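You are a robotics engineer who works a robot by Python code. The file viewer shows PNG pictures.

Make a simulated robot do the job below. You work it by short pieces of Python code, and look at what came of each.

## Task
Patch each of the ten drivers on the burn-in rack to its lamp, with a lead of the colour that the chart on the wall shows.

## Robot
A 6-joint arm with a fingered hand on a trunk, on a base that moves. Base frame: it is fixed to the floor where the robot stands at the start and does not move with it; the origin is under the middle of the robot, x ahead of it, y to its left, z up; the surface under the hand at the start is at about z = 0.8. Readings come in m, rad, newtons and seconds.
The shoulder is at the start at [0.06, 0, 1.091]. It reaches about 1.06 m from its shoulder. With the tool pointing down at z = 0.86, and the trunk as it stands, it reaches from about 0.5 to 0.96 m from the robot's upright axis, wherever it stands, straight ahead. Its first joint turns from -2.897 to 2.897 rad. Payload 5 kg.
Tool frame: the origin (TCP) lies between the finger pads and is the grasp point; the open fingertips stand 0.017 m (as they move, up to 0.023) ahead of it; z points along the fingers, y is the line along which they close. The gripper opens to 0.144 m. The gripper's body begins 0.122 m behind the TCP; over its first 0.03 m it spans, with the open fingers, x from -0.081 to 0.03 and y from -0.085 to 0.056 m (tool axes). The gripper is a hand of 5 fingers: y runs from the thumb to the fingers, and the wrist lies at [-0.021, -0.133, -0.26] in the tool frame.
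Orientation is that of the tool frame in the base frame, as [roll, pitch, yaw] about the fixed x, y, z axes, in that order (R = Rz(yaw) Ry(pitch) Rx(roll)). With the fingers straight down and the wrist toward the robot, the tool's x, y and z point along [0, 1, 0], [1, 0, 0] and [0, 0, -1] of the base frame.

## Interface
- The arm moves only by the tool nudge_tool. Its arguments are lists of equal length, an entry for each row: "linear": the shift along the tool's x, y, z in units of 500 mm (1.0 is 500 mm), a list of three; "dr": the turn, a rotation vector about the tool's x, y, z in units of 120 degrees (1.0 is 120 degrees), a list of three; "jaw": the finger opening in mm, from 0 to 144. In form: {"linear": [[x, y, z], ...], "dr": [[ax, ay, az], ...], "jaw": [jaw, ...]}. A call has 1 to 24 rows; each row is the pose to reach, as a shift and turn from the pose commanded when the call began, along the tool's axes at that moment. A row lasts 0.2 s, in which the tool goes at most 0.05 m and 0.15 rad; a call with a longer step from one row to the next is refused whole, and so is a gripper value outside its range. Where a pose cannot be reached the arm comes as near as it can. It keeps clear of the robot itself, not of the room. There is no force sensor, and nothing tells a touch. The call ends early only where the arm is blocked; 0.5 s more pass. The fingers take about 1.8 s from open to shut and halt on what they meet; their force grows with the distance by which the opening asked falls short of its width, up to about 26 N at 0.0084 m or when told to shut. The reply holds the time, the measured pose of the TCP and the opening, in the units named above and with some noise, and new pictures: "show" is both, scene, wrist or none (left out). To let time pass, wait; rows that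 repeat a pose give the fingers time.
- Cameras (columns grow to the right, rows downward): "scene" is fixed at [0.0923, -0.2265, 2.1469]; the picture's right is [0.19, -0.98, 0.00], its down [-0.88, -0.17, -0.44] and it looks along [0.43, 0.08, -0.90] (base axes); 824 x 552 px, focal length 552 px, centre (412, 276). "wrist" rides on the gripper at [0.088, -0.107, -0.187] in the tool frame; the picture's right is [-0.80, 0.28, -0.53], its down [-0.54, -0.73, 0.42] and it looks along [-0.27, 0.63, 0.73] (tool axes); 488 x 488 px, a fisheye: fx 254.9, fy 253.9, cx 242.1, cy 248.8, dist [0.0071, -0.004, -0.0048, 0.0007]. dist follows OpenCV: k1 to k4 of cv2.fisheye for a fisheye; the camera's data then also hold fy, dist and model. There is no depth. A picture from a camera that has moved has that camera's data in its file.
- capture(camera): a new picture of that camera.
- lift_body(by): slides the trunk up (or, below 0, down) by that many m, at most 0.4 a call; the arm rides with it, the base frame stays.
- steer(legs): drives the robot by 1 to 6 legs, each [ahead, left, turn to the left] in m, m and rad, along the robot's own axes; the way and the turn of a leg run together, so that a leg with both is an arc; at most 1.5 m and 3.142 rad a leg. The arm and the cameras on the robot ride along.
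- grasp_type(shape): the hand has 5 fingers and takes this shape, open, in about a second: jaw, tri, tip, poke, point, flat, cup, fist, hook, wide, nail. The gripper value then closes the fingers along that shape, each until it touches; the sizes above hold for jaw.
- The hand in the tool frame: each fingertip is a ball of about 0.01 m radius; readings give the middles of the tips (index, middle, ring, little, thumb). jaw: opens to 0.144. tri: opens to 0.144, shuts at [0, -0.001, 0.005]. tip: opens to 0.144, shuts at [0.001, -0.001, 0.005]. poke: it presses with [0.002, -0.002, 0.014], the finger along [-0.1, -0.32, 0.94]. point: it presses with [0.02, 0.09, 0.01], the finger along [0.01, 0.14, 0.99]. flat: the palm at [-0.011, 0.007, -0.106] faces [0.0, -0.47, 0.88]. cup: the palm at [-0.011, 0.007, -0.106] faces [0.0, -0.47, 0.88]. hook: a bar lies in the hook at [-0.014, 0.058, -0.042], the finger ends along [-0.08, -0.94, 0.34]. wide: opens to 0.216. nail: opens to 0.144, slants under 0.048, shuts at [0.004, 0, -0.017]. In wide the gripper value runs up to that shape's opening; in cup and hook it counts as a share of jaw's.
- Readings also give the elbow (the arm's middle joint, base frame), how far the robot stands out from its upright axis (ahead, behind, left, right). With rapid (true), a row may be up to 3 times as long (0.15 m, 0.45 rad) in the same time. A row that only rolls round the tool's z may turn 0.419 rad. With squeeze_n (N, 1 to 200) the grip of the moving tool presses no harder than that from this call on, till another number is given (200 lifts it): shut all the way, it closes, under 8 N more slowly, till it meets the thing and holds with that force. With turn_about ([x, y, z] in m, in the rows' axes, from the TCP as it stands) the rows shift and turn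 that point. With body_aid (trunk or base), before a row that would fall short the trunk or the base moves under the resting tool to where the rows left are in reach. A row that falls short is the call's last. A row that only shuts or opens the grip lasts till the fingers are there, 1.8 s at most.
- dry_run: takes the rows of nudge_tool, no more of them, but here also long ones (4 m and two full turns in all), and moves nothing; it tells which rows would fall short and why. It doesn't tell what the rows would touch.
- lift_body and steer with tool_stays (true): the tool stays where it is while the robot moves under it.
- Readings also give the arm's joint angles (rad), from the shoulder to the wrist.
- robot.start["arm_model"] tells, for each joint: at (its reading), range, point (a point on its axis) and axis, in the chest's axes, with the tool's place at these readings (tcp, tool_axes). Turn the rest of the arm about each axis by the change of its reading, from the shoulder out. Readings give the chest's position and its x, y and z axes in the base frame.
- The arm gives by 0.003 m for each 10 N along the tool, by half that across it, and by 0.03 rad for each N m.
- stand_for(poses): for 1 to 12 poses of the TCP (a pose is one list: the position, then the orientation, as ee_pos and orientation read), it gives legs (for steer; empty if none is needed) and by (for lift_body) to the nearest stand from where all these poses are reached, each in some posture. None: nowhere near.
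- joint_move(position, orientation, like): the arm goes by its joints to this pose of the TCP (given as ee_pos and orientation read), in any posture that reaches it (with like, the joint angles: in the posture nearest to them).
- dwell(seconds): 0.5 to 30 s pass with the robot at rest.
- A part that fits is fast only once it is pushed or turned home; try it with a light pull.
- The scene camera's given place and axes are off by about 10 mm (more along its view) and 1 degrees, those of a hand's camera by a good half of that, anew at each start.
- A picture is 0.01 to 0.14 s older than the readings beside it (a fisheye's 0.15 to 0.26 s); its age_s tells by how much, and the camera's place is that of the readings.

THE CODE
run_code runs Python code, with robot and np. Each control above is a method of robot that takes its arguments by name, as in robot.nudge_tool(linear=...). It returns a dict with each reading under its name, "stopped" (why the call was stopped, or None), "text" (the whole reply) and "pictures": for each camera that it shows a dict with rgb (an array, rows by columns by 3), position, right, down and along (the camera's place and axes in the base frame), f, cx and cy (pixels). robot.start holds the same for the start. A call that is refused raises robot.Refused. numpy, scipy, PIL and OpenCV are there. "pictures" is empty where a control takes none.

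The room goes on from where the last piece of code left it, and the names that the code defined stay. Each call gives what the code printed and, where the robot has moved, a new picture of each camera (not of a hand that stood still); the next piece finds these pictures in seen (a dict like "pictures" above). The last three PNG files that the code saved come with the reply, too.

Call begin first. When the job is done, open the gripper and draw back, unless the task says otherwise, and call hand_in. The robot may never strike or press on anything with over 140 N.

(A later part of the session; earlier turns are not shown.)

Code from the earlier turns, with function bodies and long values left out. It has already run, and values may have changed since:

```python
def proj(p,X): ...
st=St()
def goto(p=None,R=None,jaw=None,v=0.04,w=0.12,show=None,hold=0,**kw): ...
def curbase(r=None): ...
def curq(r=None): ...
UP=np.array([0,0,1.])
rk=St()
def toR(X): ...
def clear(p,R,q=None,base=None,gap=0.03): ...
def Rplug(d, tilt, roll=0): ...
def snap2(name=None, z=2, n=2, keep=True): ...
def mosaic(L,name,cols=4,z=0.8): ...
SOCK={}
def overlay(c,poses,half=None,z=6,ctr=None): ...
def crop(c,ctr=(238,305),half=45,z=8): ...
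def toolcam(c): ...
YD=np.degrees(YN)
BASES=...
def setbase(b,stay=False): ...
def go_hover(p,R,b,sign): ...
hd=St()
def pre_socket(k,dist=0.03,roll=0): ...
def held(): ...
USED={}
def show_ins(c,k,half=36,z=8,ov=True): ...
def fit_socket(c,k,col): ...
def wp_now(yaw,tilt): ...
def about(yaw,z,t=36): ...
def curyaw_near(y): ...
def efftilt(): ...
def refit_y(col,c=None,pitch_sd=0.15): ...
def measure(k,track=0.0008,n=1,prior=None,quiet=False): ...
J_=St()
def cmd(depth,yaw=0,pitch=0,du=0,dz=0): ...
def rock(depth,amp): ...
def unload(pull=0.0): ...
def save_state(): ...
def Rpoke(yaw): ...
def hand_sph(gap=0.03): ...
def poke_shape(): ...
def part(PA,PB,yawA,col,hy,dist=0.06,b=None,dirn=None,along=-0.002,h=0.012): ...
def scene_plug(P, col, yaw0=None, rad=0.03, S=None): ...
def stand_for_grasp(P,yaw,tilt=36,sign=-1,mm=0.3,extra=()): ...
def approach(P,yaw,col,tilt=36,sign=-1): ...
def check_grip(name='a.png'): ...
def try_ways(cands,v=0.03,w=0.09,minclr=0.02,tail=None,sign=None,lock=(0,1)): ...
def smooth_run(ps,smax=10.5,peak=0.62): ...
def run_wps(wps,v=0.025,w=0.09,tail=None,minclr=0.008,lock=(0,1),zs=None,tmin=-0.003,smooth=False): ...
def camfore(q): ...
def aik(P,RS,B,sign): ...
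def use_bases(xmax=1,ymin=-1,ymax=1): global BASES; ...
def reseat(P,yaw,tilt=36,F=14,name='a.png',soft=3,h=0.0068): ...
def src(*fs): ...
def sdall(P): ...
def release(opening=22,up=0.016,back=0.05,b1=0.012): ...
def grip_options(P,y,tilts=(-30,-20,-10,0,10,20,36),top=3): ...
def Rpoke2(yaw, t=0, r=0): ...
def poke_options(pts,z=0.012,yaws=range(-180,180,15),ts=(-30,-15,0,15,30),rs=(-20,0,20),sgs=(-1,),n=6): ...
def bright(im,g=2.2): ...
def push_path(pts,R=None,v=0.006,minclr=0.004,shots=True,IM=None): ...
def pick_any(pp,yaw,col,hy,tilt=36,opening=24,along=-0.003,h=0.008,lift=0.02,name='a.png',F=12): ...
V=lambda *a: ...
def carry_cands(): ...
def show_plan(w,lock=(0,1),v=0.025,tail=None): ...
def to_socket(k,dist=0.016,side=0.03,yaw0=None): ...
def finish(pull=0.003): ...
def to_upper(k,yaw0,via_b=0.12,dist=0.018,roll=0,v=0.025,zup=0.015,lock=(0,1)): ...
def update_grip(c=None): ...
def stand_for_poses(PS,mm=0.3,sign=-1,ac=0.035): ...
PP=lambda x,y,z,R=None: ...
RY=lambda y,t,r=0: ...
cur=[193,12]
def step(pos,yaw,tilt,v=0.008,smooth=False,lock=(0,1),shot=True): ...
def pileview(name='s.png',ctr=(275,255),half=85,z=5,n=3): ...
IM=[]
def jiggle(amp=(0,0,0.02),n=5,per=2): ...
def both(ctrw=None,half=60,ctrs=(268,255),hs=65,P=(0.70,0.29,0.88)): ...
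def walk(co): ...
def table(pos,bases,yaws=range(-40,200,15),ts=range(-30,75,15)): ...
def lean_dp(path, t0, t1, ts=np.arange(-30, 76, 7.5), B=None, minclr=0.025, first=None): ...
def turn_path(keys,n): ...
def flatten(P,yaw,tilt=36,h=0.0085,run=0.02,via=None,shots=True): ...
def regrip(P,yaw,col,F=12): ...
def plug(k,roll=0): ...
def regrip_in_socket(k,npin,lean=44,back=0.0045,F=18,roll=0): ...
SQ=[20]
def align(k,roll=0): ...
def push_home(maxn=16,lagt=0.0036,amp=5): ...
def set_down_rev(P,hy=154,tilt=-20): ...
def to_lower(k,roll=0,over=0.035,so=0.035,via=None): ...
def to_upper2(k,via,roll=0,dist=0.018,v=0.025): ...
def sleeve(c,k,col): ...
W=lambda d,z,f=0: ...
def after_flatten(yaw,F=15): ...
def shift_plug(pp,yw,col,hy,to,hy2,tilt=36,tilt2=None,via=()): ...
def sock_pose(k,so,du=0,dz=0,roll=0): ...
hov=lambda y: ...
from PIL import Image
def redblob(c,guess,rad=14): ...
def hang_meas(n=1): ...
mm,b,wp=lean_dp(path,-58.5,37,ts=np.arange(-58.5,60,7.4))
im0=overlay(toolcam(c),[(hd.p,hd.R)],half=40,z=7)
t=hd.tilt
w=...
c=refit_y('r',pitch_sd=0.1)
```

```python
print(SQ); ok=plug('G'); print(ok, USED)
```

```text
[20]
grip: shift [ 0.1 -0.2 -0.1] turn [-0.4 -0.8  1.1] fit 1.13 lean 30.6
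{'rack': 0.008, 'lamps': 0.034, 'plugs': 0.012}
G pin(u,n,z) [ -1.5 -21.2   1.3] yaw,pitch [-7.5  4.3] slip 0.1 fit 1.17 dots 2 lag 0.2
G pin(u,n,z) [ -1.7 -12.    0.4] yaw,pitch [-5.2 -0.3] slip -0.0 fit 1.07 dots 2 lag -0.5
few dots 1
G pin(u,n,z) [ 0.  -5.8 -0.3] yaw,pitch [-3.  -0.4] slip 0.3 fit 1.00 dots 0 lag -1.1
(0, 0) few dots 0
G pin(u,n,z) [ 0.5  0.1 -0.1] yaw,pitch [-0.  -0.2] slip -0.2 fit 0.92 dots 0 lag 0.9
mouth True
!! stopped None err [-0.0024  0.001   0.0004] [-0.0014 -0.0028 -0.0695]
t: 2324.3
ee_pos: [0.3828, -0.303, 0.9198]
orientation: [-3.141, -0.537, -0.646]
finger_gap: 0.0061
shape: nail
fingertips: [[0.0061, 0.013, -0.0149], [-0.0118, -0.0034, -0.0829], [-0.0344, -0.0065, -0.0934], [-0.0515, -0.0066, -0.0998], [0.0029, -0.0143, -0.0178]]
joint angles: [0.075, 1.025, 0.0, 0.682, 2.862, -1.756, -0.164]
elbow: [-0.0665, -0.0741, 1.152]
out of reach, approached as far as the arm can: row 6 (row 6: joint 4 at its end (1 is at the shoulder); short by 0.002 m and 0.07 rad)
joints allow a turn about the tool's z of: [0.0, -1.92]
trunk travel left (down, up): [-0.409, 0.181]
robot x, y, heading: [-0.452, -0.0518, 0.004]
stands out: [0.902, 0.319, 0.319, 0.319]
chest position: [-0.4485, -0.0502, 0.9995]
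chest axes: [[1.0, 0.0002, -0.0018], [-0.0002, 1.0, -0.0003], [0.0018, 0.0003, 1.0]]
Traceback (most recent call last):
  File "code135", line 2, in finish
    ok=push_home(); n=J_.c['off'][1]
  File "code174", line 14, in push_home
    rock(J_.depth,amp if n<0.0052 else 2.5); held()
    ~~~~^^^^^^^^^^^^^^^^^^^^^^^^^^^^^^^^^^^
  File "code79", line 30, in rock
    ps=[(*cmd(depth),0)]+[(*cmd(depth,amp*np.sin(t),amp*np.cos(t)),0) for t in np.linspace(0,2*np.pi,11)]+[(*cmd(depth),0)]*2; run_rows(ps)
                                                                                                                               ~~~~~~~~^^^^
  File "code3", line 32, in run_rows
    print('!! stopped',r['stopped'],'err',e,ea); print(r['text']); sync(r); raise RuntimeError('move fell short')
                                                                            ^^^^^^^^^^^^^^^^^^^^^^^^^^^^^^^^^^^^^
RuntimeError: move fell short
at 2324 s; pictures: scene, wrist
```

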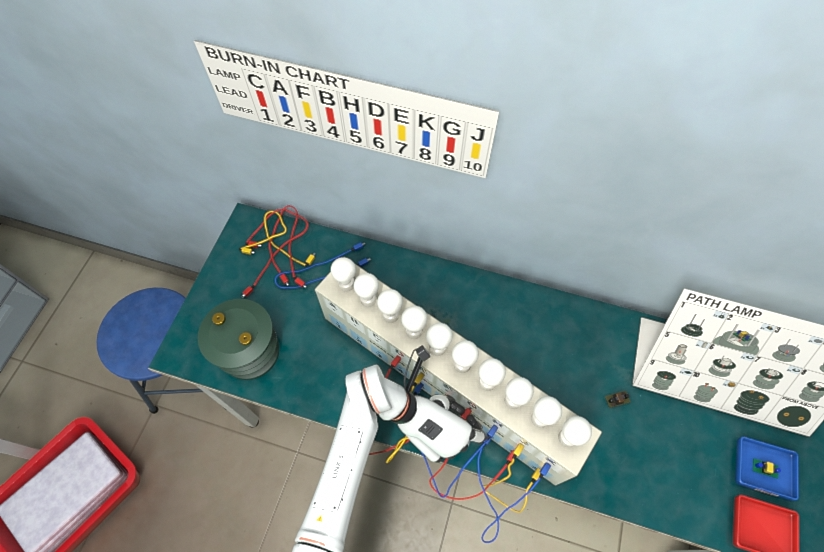

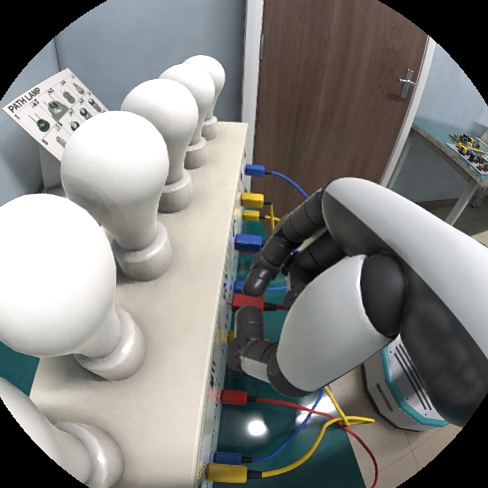

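```python
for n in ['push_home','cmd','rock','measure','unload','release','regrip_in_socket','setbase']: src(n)
print(clear(st.p,st.R,gap=0.01),J_.depth,J_.yaw,J_.o)
goto(*cmd(J_.depth),v=0.003,w=0.04,hold=1); c=measure('G'); print(curq(), clear(st.p,st.R,gap=0.01))
B=BASES[np.linalg.norm(BASES[:,:2]-curbase()[:2],axis=1)<0.16]; q,m=aik(st.p,st.R,B,-1); o=np.argsort(-m)[:8]; print(np.c_[B[o],m[o]])
mosaic([show_ins(c,'G',half=40,z=7),crop(c,(240,300),40,7)],'a.png',cols=2,z=1)
```

```text
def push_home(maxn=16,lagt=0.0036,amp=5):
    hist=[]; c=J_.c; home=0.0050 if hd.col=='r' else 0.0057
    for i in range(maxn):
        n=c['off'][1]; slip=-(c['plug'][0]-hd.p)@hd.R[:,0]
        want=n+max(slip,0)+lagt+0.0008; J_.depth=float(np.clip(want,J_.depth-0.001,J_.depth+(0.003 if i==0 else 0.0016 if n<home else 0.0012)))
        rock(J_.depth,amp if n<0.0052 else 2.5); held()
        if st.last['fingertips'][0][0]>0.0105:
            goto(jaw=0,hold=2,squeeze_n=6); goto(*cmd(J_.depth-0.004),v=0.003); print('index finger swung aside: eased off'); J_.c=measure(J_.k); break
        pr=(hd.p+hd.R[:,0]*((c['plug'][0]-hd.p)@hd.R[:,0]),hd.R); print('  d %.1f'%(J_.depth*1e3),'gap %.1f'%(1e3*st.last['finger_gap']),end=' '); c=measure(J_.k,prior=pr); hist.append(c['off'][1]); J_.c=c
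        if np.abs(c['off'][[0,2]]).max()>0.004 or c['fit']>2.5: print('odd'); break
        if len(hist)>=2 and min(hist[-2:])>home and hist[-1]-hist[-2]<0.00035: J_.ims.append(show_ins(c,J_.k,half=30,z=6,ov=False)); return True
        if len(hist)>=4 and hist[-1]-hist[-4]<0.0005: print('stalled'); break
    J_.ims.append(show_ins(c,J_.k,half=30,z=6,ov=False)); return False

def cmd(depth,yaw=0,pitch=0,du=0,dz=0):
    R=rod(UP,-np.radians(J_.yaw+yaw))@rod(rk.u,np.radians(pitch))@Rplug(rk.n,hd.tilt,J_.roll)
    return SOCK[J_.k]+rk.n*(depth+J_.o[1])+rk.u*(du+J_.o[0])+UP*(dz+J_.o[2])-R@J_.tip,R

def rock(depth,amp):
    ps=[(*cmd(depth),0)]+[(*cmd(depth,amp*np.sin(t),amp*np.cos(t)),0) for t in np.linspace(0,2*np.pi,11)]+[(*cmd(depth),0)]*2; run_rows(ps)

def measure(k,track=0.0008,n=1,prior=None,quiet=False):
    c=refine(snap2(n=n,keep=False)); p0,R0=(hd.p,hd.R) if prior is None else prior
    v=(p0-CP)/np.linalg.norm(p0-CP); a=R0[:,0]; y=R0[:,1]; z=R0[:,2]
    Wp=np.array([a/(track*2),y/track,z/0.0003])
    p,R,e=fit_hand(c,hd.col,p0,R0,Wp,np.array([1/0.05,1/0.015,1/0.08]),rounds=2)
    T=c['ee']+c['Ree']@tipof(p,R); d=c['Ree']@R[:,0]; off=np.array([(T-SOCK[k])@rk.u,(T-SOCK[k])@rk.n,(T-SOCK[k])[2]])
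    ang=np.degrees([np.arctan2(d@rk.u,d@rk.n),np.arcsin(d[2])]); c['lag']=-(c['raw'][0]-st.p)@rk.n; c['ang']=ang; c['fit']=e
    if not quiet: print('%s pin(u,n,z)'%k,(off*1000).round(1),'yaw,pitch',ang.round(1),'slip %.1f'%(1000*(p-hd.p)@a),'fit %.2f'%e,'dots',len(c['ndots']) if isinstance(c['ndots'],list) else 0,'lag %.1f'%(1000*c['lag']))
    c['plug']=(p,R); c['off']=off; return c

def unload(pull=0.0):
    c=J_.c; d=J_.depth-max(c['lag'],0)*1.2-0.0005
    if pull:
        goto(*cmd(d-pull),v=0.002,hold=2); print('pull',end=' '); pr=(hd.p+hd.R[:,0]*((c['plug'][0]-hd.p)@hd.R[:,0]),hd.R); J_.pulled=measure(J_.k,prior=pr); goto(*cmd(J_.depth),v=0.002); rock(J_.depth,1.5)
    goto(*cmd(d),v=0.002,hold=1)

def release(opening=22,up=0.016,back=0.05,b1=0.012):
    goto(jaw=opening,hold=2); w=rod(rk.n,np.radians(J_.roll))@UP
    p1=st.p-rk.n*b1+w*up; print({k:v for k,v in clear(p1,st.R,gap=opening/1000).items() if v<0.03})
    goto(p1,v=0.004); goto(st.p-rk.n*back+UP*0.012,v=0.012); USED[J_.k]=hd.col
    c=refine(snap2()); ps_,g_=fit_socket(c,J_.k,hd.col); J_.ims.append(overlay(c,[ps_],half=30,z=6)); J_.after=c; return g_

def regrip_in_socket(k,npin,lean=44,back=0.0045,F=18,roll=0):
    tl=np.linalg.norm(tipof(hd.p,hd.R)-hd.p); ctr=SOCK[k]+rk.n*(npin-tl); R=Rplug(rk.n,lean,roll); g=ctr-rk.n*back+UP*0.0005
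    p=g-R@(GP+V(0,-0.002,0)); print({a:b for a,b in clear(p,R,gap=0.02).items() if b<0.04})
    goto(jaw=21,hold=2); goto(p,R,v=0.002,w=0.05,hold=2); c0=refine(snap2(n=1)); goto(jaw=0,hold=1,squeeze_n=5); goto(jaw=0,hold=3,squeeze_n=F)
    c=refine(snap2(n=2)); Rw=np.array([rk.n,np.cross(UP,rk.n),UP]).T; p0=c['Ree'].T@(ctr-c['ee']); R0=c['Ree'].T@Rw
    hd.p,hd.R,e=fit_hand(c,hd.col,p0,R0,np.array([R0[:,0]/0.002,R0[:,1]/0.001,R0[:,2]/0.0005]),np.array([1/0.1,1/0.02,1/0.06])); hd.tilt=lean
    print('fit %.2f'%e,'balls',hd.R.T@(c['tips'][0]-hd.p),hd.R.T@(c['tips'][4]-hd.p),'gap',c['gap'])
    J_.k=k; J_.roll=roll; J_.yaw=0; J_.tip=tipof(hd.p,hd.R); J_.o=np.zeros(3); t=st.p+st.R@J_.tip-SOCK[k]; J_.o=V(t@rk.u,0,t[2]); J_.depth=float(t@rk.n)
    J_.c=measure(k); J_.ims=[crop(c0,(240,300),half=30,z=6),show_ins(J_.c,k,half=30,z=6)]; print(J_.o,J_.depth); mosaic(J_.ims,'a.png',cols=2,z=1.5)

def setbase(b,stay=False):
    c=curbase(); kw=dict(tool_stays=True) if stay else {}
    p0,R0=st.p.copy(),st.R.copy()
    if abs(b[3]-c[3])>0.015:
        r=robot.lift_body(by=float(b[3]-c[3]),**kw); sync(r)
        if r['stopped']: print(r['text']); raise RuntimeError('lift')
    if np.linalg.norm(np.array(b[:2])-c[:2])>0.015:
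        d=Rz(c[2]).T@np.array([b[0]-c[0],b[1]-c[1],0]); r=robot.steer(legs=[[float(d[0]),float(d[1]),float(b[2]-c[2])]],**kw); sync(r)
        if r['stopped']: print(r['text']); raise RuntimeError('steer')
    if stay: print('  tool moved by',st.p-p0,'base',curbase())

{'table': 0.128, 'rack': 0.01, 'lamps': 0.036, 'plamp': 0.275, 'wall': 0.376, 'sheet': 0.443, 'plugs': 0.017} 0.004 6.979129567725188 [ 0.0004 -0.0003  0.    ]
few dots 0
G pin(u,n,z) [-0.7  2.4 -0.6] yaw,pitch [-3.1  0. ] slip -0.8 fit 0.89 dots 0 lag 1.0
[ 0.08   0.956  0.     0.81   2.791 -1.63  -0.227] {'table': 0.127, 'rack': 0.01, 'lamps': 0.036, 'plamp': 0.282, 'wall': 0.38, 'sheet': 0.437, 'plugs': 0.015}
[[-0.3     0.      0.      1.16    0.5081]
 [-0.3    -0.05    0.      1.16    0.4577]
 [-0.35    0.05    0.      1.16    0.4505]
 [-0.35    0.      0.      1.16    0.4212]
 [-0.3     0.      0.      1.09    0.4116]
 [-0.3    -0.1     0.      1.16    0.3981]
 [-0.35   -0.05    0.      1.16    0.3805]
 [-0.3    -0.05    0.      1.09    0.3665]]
at 2326 s; pictures: scene, wrist, a.png
```

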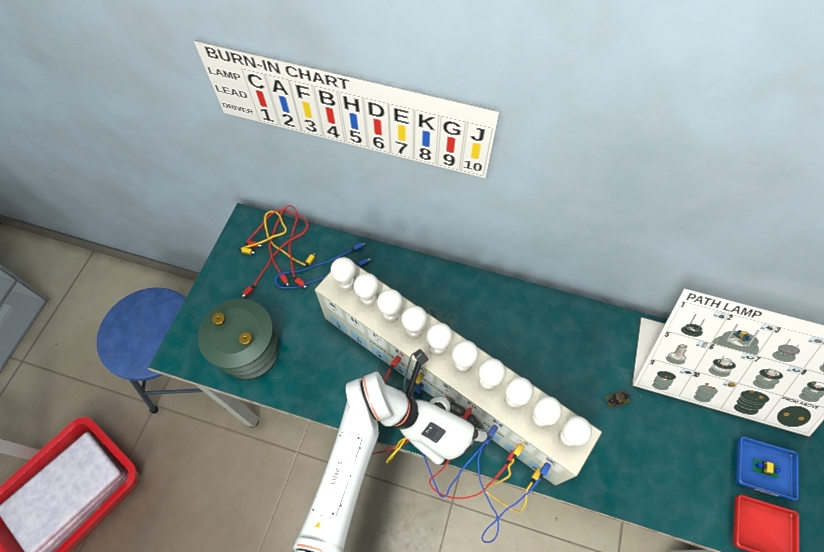

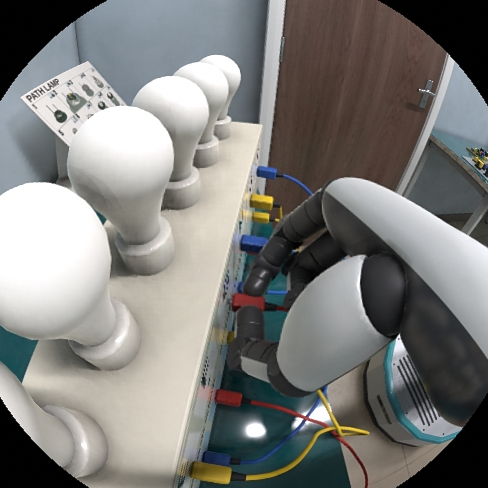

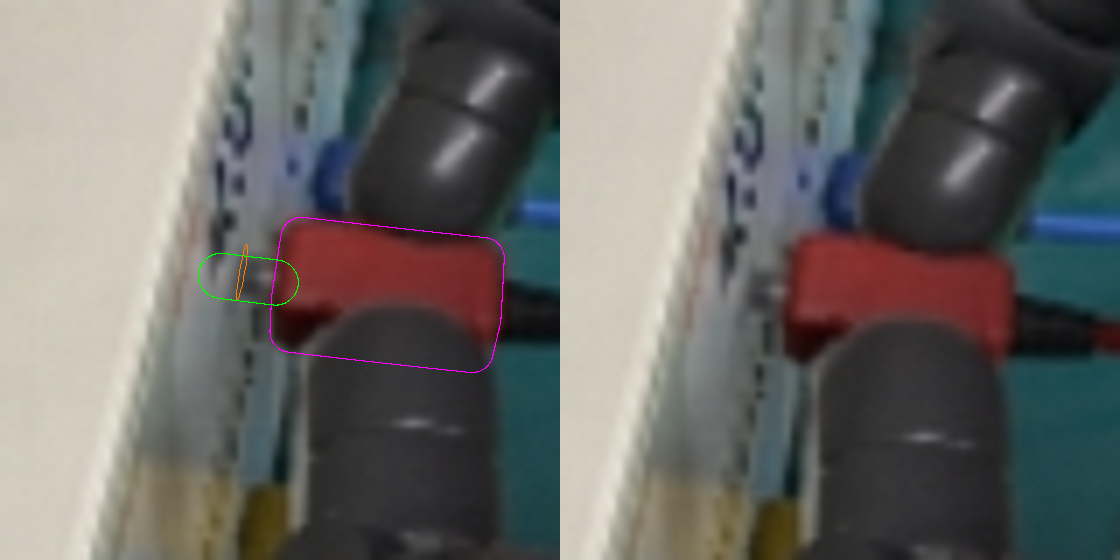

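```python
goto(*cmd(-0.004),v=0.002,hold=1); goto(*cmd(-0.035),v=0.008,hold=1); held()
setbase(V(-0.35,0.0,0,1.16),True); print(curq())
goto(*pre_socket('G',0.018),v=0.008,w=0.05,hold=1)
ok=plug('G'); print(ok,USED)
```

```text
tool moved by [ 0.0002 -0.0006 -0.0013] base [-0.3515 -0.0011  0.      1.1585]
[ 0.157  0.761  0.     1.569  2.407 -1.143  0.042]
grip: shift [ 0.4 -1.1  0.1] turn [ 3.4  1.2 -3.4] fit 1.07 lean 32.0
{'rack': 0.008, 'lamps': 0.034, 'plugs': 0.013}
G pin(u,n,z) [ -0.5 -18.8   0.1] yaw,pitch [-10.1  -1.6] slip -0.9 fit 1.05 dots 2 lag -0.7
G pin(u,n,z) [  0.3 -12.3  -0.6] yaw,pitch [-2.1 -0.7] slip -0.0 fit 1.01 dots 2 lag -0.0
few dots 1
G pin(u,n,z) [-0.2 -6.4  0.7] yaw,pitch [-2.4 -0.3] slip -0.1 fit 1.03 dots 0 lag -0.1
(0, 0) few dots 1
G pin(u,n,z) [-0.6 -0.3  0.5] yaw,pitch [-3.3 -0.9] slip -0.4 fit 0.91 dots 0 lag 1.7
mouth True
  d 4.0 gap 6.8 few dots 0
G pin(u,n,z) [ 0.5  2.5 -1.2] yaw,pitch [-1.9 -0.9] slip 0.1 fit 0.89 dots 0 lag 2.5
  d 5.6 gap 7.0 few dots 0
G pin(u,n,z) [-0.7  5.1 -0.5] yaw,pitch [-1.7 -0.4] slip -0.2 fit 0.85 dots 0 lag 0.6
  d 6.8 gap 6.7 few dots 0
G pin(u,n,z) [ 0.7  5.9 -0.2] yaw,pitch [-0.4 -0.3] slip -0.3 fit 0.87 dots 0 lag 1.5
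  d 8.0 gap 6.6 few dots 0
G pin(u,n,z) [0.5 7.2 0.2] yaw,pitch [ 1.2 -0.5] slip -0.4 fit 1.47 dots 0 lag 1.1
  d 9.2 gap 6.6 few dots 0
G pin(u,n,z) [0.6 8.  0.1] yaw,pitch [ 1.7 -0.2] slip -0.4 fit 1.80 dots 0 lag 1.7
  d 10.4 gap 6.7 few dots 0
G pin(u,n,z) [-0.5  8.2  0.6] yaw,pitch [-2.5  0.3] slip -0.9 fit 1.90 dots 0 lag 2.3
pull few dots 0
G pin(u,n,z) [ 0.2  6.1 -0.3] yaw,pitch [-1.1 -0.4] slip 0.3 fit 1.62 dots 0 lag -2.6
came back on the pull
False {'10': 'y', 'J': 'y', '9': 'r', '8': 'b', 'K': 'b', '5': 'b', 'H': 'b', '6': 'r', 'D': 'r', 'E': 'y', '7': 'y'}
at 2370 s; pictures: scene, wrist, a.png
```

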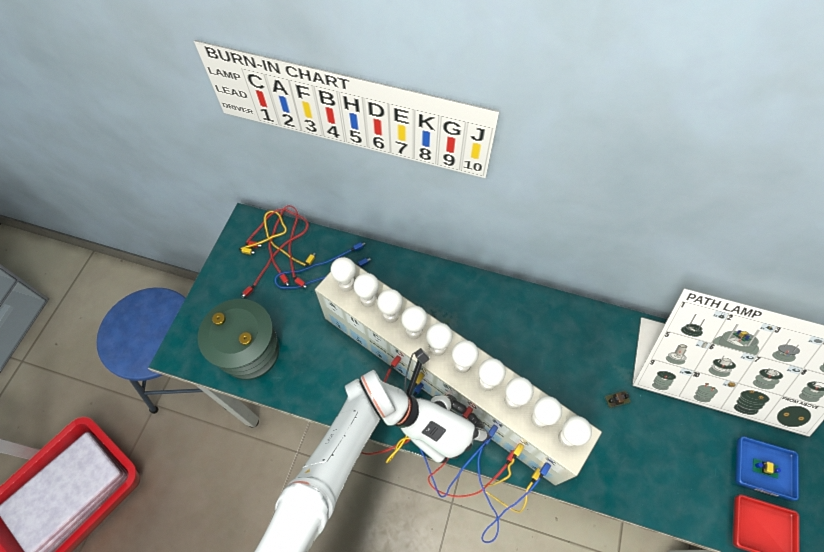

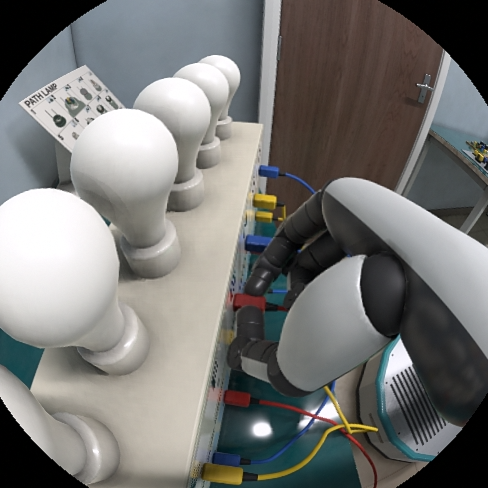

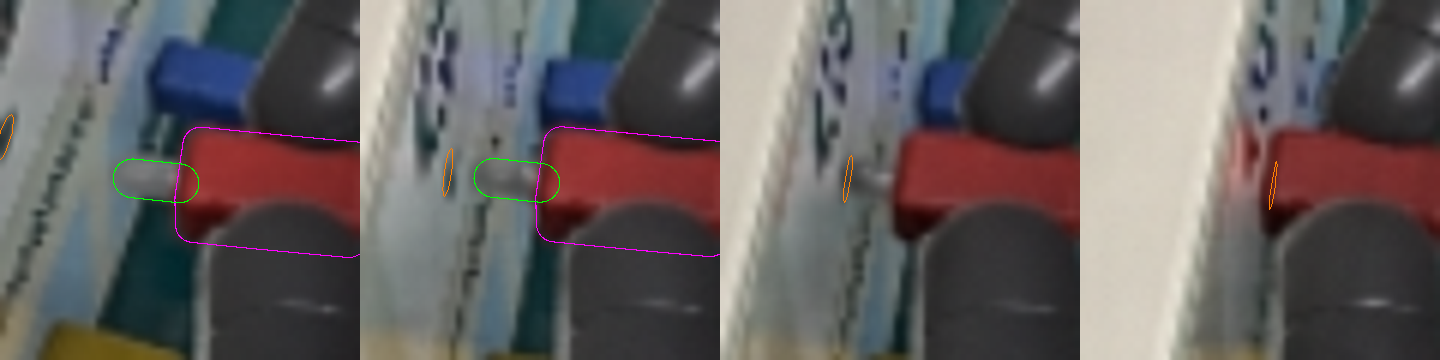

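```python
g=release(); c=J_.after; x,y=proj(c,SOCK['G']-rk.n*0.013).astype(int); print(g)
for k in ['H','9','8','7','E']: fit_socket(c,k,USED[k])
mosaic([J_.ims[-1],crop(c,(x,y),half=30,z=6)],'a.png',cols=2,z=1.6); save_state()
```

```text
{'rack': 0.017, 'plugs': 0.02}
few dots 1
G gap to face -0.1 mm roll,pitch,yaw [-1.  -2.4  1.9] fit 0.85 dots 1
-6.244767570616361e-05
H gap to face 1.0 mm roll,pitch,yaw [-1.3 -0.1  1.3] fit 0.87 dots 1
9 gap to face 11.9 mm roll,pitch,yaw [ 19.7  25.3 -25.6] fit 4.31 dots 1
8 gap to face 1.6 mm roll,pitch,yaw [0.7 3.6 1.5] fit 1.29 dots 1
7 gap to face 1.1 mm roll,pitch,yaw [3.5 0.7 0.9] fit 1.01 dots 1
E gap to face 0.2 mm roll,pitch,yaw [11.5 -6.5  1.6] fit 0.70 dots 1
at 2376 s; pictures: scene, wrist, a.png
```

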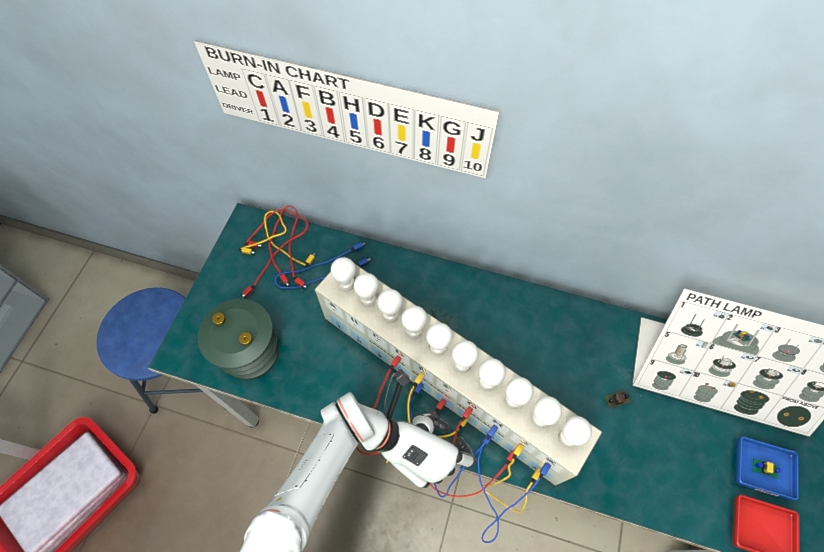

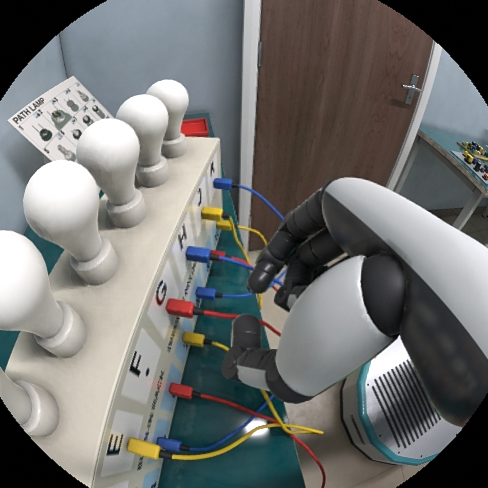

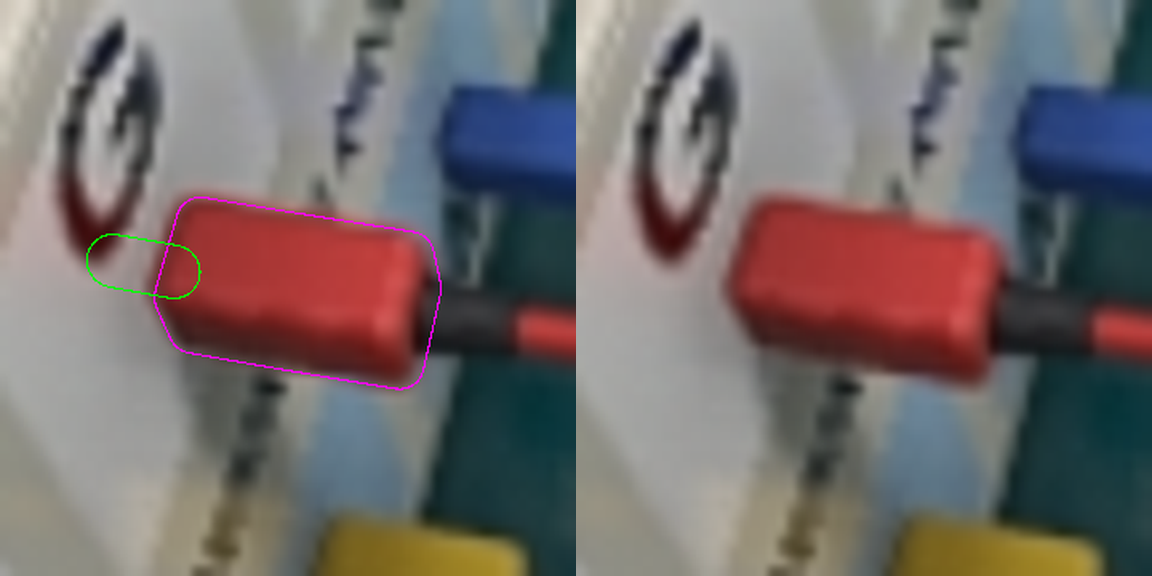

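```python
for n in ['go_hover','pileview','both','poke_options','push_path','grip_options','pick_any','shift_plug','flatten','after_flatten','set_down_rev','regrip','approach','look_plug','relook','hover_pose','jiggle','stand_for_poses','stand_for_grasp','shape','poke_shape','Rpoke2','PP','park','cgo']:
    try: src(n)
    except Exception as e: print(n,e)
goto(st.p+UP*0.12-rk.n*0.02,v=0.02); print(st.p)
```

```text
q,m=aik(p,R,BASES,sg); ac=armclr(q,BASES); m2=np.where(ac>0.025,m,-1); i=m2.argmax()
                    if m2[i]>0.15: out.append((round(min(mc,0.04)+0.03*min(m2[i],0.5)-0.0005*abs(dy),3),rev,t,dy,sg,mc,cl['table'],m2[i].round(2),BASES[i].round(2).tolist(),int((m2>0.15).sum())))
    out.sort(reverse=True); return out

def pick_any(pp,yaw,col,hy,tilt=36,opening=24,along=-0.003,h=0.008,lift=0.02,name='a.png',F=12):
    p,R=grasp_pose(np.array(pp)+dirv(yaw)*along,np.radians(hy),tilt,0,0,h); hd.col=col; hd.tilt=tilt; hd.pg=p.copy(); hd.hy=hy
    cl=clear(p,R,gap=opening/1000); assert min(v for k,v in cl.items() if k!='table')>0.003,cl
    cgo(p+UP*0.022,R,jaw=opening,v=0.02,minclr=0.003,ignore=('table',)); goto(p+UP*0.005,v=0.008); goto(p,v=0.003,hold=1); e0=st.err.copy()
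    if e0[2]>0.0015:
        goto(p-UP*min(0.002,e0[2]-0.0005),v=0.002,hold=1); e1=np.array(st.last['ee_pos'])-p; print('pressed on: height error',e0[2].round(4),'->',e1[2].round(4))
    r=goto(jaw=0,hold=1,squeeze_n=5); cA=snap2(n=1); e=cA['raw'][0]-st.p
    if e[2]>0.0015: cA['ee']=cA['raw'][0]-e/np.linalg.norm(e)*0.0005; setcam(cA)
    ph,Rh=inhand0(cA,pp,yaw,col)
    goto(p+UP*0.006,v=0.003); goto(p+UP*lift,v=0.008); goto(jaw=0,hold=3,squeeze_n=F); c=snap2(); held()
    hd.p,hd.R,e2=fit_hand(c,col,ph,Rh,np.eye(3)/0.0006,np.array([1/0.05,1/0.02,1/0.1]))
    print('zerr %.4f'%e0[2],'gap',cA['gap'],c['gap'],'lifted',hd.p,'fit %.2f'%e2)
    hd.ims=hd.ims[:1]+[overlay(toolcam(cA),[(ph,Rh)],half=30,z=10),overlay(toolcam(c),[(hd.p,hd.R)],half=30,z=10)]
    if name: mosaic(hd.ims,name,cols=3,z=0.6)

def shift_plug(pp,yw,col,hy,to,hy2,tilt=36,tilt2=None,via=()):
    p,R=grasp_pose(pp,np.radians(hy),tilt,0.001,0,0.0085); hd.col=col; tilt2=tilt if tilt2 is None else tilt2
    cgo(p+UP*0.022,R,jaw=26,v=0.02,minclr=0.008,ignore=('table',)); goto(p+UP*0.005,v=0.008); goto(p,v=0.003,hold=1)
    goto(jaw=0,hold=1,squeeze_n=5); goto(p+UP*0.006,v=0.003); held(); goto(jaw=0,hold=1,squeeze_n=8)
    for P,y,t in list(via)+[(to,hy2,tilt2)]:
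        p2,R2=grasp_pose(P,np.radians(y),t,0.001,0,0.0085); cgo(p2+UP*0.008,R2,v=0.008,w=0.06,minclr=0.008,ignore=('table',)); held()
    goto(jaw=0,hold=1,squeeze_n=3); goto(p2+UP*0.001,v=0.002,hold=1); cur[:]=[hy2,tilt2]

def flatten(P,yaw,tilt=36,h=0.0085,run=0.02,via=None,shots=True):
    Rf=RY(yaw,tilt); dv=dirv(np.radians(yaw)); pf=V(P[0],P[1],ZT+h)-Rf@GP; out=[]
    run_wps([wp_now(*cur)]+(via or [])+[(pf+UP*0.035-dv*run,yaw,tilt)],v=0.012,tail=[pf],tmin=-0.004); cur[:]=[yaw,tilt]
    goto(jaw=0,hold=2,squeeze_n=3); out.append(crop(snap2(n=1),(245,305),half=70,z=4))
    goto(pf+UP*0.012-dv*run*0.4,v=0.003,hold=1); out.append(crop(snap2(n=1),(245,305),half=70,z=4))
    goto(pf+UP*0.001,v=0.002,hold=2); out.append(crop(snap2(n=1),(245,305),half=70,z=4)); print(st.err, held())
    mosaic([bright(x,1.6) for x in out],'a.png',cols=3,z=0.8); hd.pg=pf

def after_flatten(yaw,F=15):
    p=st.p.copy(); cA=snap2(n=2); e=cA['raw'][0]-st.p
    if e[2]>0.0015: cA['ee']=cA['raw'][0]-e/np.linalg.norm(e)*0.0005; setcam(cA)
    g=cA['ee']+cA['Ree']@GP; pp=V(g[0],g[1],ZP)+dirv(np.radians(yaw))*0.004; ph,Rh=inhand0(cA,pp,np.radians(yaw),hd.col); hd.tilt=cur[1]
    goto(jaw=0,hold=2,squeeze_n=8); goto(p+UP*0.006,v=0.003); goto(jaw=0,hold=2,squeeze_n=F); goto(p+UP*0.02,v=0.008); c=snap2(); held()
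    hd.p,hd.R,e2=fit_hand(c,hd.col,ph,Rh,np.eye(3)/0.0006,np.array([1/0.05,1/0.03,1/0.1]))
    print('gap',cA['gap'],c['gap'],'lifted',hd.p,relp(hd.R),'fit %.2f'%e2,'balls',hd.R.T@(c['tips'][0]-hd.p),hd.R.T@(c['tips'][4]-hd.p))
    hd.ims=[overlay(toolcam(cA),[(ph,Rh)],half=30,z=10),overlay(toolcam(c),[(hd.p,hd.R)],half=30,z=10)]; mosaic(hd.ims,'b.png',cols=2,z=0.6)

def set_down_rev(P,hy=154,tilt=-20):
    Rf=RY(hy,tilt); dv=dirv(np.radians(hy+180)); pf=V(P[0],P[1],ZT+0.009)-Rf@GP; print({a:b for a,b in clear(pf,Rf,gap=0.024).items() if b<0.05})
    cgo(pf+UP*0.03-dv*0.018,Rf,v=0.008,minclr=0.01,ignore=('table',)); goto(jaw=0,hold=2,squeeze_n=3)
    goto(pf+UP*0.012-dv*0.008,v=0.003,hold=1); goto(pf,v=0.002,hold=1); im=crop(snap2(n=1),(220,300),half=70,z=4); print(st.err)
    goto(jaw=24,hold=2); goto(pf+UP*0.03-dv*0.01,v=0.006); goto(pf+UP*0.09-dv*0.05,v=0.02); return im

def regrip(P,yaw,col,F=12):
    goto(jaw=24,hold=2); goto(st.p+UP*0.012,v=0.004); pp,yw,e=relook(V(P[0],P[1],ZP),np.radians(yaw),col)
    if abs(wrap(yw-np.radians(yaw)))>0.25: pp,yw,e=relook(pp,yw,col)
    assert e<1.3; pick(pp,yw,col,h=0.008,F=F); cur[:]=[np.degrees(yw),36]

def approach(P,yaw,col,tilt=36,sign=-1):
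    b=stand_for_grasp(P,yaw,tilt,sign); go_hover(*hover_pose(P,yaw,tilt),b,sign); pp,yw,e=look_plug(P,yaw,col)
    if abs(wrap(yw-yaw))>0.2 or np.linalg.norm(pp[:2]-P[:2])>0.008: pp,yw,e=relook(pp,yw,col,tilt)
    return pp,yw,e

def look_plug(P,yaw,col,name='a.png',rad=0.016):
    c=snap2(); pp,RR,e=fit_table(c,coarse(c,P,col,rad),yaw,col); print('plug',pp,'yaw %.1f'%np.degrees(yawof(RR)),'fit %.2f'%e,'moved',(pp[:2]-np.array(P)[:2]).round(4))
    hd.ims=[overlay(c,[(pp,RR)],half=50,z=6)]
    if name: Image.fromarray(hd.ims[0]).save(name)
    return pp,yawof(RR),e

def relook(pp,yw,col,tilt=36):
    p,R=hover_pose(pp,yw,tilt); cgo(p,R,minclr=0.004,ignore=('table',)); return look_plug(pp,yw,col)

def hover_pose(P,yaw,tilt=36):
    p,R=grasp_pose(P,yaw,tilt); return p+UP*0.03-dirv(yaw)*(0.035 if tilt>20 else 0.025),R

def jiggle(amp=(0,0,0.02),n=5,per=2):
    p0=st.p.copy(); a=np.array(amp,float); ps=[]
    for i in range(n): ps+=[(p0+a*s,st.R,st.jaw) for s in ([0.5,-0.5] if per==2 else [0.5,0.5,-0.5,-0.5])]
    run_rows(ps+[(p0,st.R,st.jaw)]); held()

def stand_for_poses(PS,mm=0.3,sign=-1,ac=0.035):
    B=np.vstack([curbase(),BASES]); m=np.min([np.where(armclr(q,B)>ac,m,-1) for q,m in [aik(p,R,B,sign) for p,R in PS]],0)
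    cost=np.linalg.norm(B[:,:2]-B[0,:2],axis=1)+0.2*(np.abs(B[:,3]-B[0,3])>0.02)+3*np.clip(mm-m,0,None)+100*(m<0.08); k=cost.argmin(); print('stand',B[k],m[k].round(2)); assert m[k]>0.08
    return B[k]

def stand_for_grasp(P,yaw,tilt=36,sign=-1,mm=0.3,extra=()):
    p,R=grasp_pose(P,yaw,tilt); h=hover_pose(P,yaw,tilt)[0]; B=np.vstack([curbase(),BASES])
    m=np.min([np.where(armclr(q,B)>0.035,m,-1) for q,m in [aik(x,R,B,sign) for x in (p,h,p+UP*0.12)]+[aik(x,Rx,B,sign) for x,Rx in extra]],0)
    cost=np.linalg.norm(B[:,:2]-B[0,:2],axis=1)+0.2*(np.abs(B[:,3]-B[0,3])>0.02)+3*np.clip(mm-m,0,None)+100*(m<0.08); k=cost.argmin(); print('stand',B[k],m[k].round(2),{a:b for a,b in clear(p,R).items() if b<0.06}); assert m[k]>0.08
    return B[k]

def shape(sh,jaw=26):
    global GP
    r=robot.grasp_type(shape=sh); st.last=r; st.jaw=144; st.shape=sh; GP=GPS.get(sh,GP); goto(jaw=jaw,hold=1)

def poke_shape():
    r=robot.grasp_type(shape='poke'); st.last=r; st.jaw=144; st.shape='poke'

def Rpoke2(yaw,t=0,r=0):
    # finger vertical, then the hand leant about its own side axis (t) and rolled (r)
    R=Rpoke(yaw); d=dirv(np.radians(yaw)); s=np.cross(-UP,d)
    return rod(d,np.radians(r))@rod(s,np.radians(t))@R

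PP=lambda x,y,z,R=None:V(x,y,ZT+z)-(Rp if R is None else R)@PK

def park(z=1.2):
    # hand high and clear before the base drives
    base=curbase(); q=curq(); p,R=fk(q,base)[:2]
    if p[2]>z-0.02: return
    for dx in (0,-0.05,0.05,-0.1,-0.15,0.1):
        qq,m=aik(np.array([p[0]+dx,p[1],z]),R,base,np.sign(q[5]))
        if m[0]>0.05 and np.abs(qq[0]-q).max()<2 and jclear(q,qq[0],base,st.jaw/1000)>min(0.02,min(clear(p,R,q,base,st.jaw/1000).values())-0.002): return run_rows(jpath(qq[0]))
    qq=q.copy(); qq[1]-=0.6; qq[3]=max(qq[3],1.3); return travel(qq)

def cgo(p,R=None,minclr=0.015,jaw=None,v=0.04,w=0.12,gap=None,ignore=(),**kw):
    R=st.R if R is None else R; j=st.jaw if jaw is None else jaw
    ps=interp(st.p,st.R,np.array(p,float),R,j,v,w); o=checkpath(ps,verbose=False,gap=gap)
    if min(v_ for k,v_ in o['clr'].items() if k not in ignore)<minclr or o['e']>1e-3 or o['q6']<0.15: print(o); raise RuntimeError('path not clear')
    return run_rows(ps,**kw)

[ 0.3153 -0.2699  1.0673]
at 2378 s; pictures: scene, wrist
```

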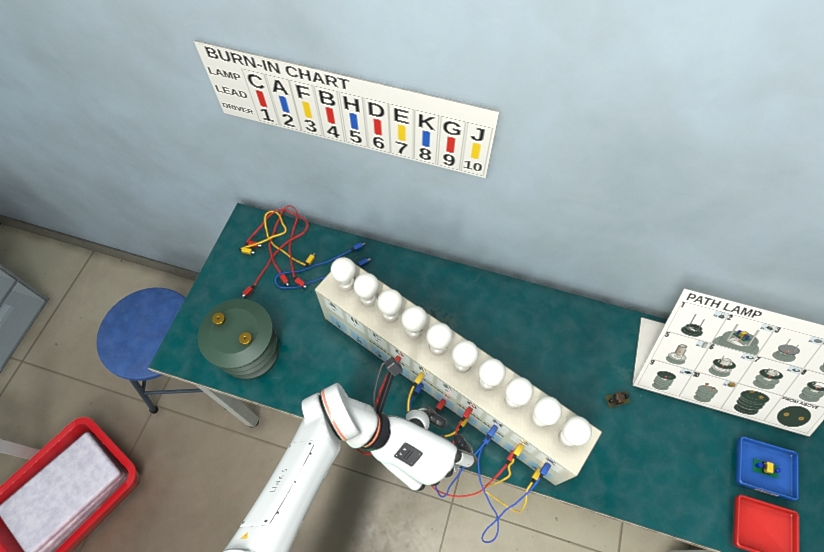

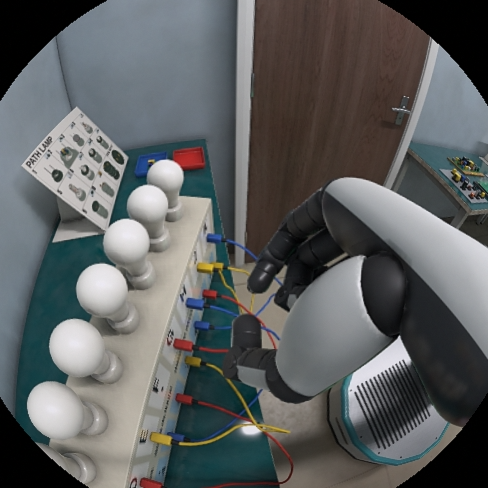

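```python
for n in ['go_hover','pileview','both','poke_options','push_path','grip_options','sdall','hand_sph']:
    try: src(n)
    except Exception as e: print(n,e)
for k in ['1','2','3','4','A','B','C','D','E','F']: print(k,SOCK[k],toR(SOCK[k]))
```

```text
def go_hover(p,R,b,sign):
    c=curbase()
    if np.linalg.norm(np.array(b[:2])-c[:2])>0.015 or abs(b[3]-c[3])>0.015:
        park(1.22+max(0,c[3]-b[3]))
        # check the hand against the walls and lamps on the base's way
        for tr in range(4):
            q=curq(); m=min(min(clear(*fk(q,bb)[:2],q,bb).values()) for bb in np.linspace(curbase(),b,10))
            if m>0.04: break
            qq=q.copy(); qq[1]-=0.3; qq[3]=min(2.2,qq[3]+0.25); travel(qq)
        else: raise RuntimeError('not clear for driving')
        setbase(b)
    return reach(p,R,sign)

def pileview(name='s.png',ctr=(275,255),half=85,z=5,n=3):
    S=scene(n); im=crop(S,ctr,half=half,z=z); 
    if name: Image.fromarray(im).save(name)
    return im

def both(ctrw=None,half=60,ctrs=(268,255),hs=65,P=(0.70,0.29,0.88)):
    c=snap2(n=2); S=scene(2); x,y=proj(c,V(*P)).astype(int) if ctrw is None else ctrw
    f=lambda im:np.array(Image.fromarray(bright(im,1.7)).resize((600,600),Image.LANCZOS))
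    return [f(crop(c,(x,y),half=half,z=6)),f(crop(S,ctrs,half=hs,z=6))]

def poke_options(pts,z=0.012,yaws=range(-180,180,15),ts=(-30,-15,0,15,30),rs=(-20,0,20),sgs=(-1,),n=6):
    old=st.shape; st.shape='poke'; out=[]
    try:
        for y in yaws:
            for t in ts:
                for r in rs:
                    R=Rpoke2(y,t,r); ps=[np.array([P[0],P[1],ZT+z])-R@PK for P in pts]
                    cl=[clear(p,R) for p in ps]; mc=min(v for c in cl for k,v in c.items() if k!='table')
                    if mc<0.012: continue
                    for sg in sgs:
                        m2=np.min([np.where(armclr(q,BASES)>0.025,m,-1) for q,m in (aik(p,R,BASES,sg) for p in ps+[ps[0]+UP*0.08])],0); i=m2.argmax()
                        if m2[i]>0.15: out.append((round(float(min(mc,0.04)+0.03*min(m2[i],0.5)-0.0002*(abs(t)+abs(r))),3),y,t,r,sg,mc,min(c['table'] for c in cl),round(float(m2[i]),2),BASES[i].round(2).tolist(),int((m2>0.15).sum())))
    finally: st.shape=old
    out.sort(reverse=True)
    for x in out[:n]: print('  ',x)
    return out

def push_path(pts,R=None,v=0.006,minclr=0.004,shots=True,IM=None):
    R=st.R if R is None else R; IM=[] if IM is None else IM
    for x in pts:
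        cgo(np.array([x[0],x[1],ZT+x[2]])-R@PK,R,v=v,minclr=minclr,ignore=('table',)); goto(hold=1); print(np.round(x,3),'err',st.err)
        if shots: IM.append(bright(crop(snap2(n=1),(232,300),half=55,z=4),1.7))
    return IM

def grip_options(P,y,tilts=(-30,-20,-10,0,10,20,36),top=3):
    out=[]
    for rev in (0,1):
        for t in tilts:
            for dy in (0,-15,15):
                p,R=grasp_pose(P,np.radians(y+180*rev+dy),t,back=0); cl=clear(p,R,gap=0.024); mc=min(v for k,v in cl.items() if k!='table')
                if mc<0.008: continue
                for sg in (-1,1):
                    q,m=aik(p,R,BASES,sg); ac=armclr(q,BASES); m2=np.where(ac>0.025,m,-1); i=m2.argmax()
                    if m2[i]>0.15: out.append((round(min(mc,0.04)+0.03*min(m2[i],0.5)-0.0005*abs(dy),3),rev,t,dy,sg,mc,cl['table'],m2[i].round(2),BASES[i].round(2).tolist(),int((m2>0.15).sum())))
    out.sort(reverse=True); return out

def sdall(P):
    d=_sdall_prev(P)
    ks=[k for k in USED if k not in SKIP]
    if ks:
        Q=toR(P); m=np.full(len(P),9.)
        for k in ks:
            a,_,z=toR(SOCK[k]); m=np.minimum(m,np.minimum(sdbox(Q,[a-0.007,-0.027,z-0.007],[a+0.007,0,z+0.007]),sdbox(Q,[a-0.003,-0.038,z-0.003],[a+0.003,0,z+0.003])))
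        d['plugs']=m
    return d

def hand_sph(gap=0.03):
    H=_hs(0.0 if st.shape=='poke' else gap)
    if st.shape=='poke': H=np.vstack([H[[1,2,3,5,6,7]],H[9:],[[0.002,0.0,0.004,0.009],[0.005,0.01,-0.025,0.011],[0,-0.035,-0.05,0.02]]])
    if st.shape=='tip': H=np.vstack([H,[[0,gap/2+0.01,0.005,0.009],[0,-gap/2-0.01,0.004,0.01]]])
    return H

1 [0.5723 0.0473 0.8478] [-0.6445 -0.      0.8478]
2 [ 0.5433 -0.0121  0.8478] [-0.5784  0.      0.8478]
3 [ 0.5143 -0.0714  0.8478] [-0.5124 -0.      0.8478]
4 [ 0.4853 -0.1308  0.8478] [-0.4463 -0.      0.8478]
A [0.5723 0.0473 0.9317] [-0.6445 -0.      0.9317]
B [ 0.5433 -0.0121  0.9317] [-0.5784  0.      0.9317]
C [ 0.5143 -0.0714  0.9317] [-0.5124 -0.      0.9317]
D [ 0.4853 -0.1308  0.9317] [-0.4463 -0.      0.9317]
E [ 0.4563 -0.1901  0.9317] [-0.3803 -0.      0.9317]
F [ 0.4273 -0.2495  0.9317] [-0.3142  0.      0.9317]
at 2378 s; pictures: none, as the robot has not moved
```

```python
use_bases()
PS=[(V(0.74,0.26,0.93),RY(70,0)),(V(0.70,0.26,0.90),RY(120,0))]
for p,R in PS: print(clear(p,R))
b=stand_for_poses(PS); go_hover(*PS[0],b,-1); cur[:]=[70,0]
PV=[snap2(n=2)]; Image.fromarray(bright(PV[0]['rgb'],1.6)).resize((1220,1220),Image.BICUBIC).save('a.png'); pileview('s.png',half=80,z=7)
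```

```text
{'table': 0.139, 'rack': 0.146, 'lamps': 0.152, 'plamp': 0.111, 'wall': 0.079, 'sheet': 0.922, 'plugs': 0.396}
{'table': 0.109, 'rack': 0.121, 'lamps': 0.097, 'plamp': 0.061, 'wall': 0.097, 'sheet': 0.854, 'plugs': 0.326}
stand [-0.05  0.2   0.    1.16] 0.33
at 2386 s; pictures: scene, wrist, a.png, s.png
```

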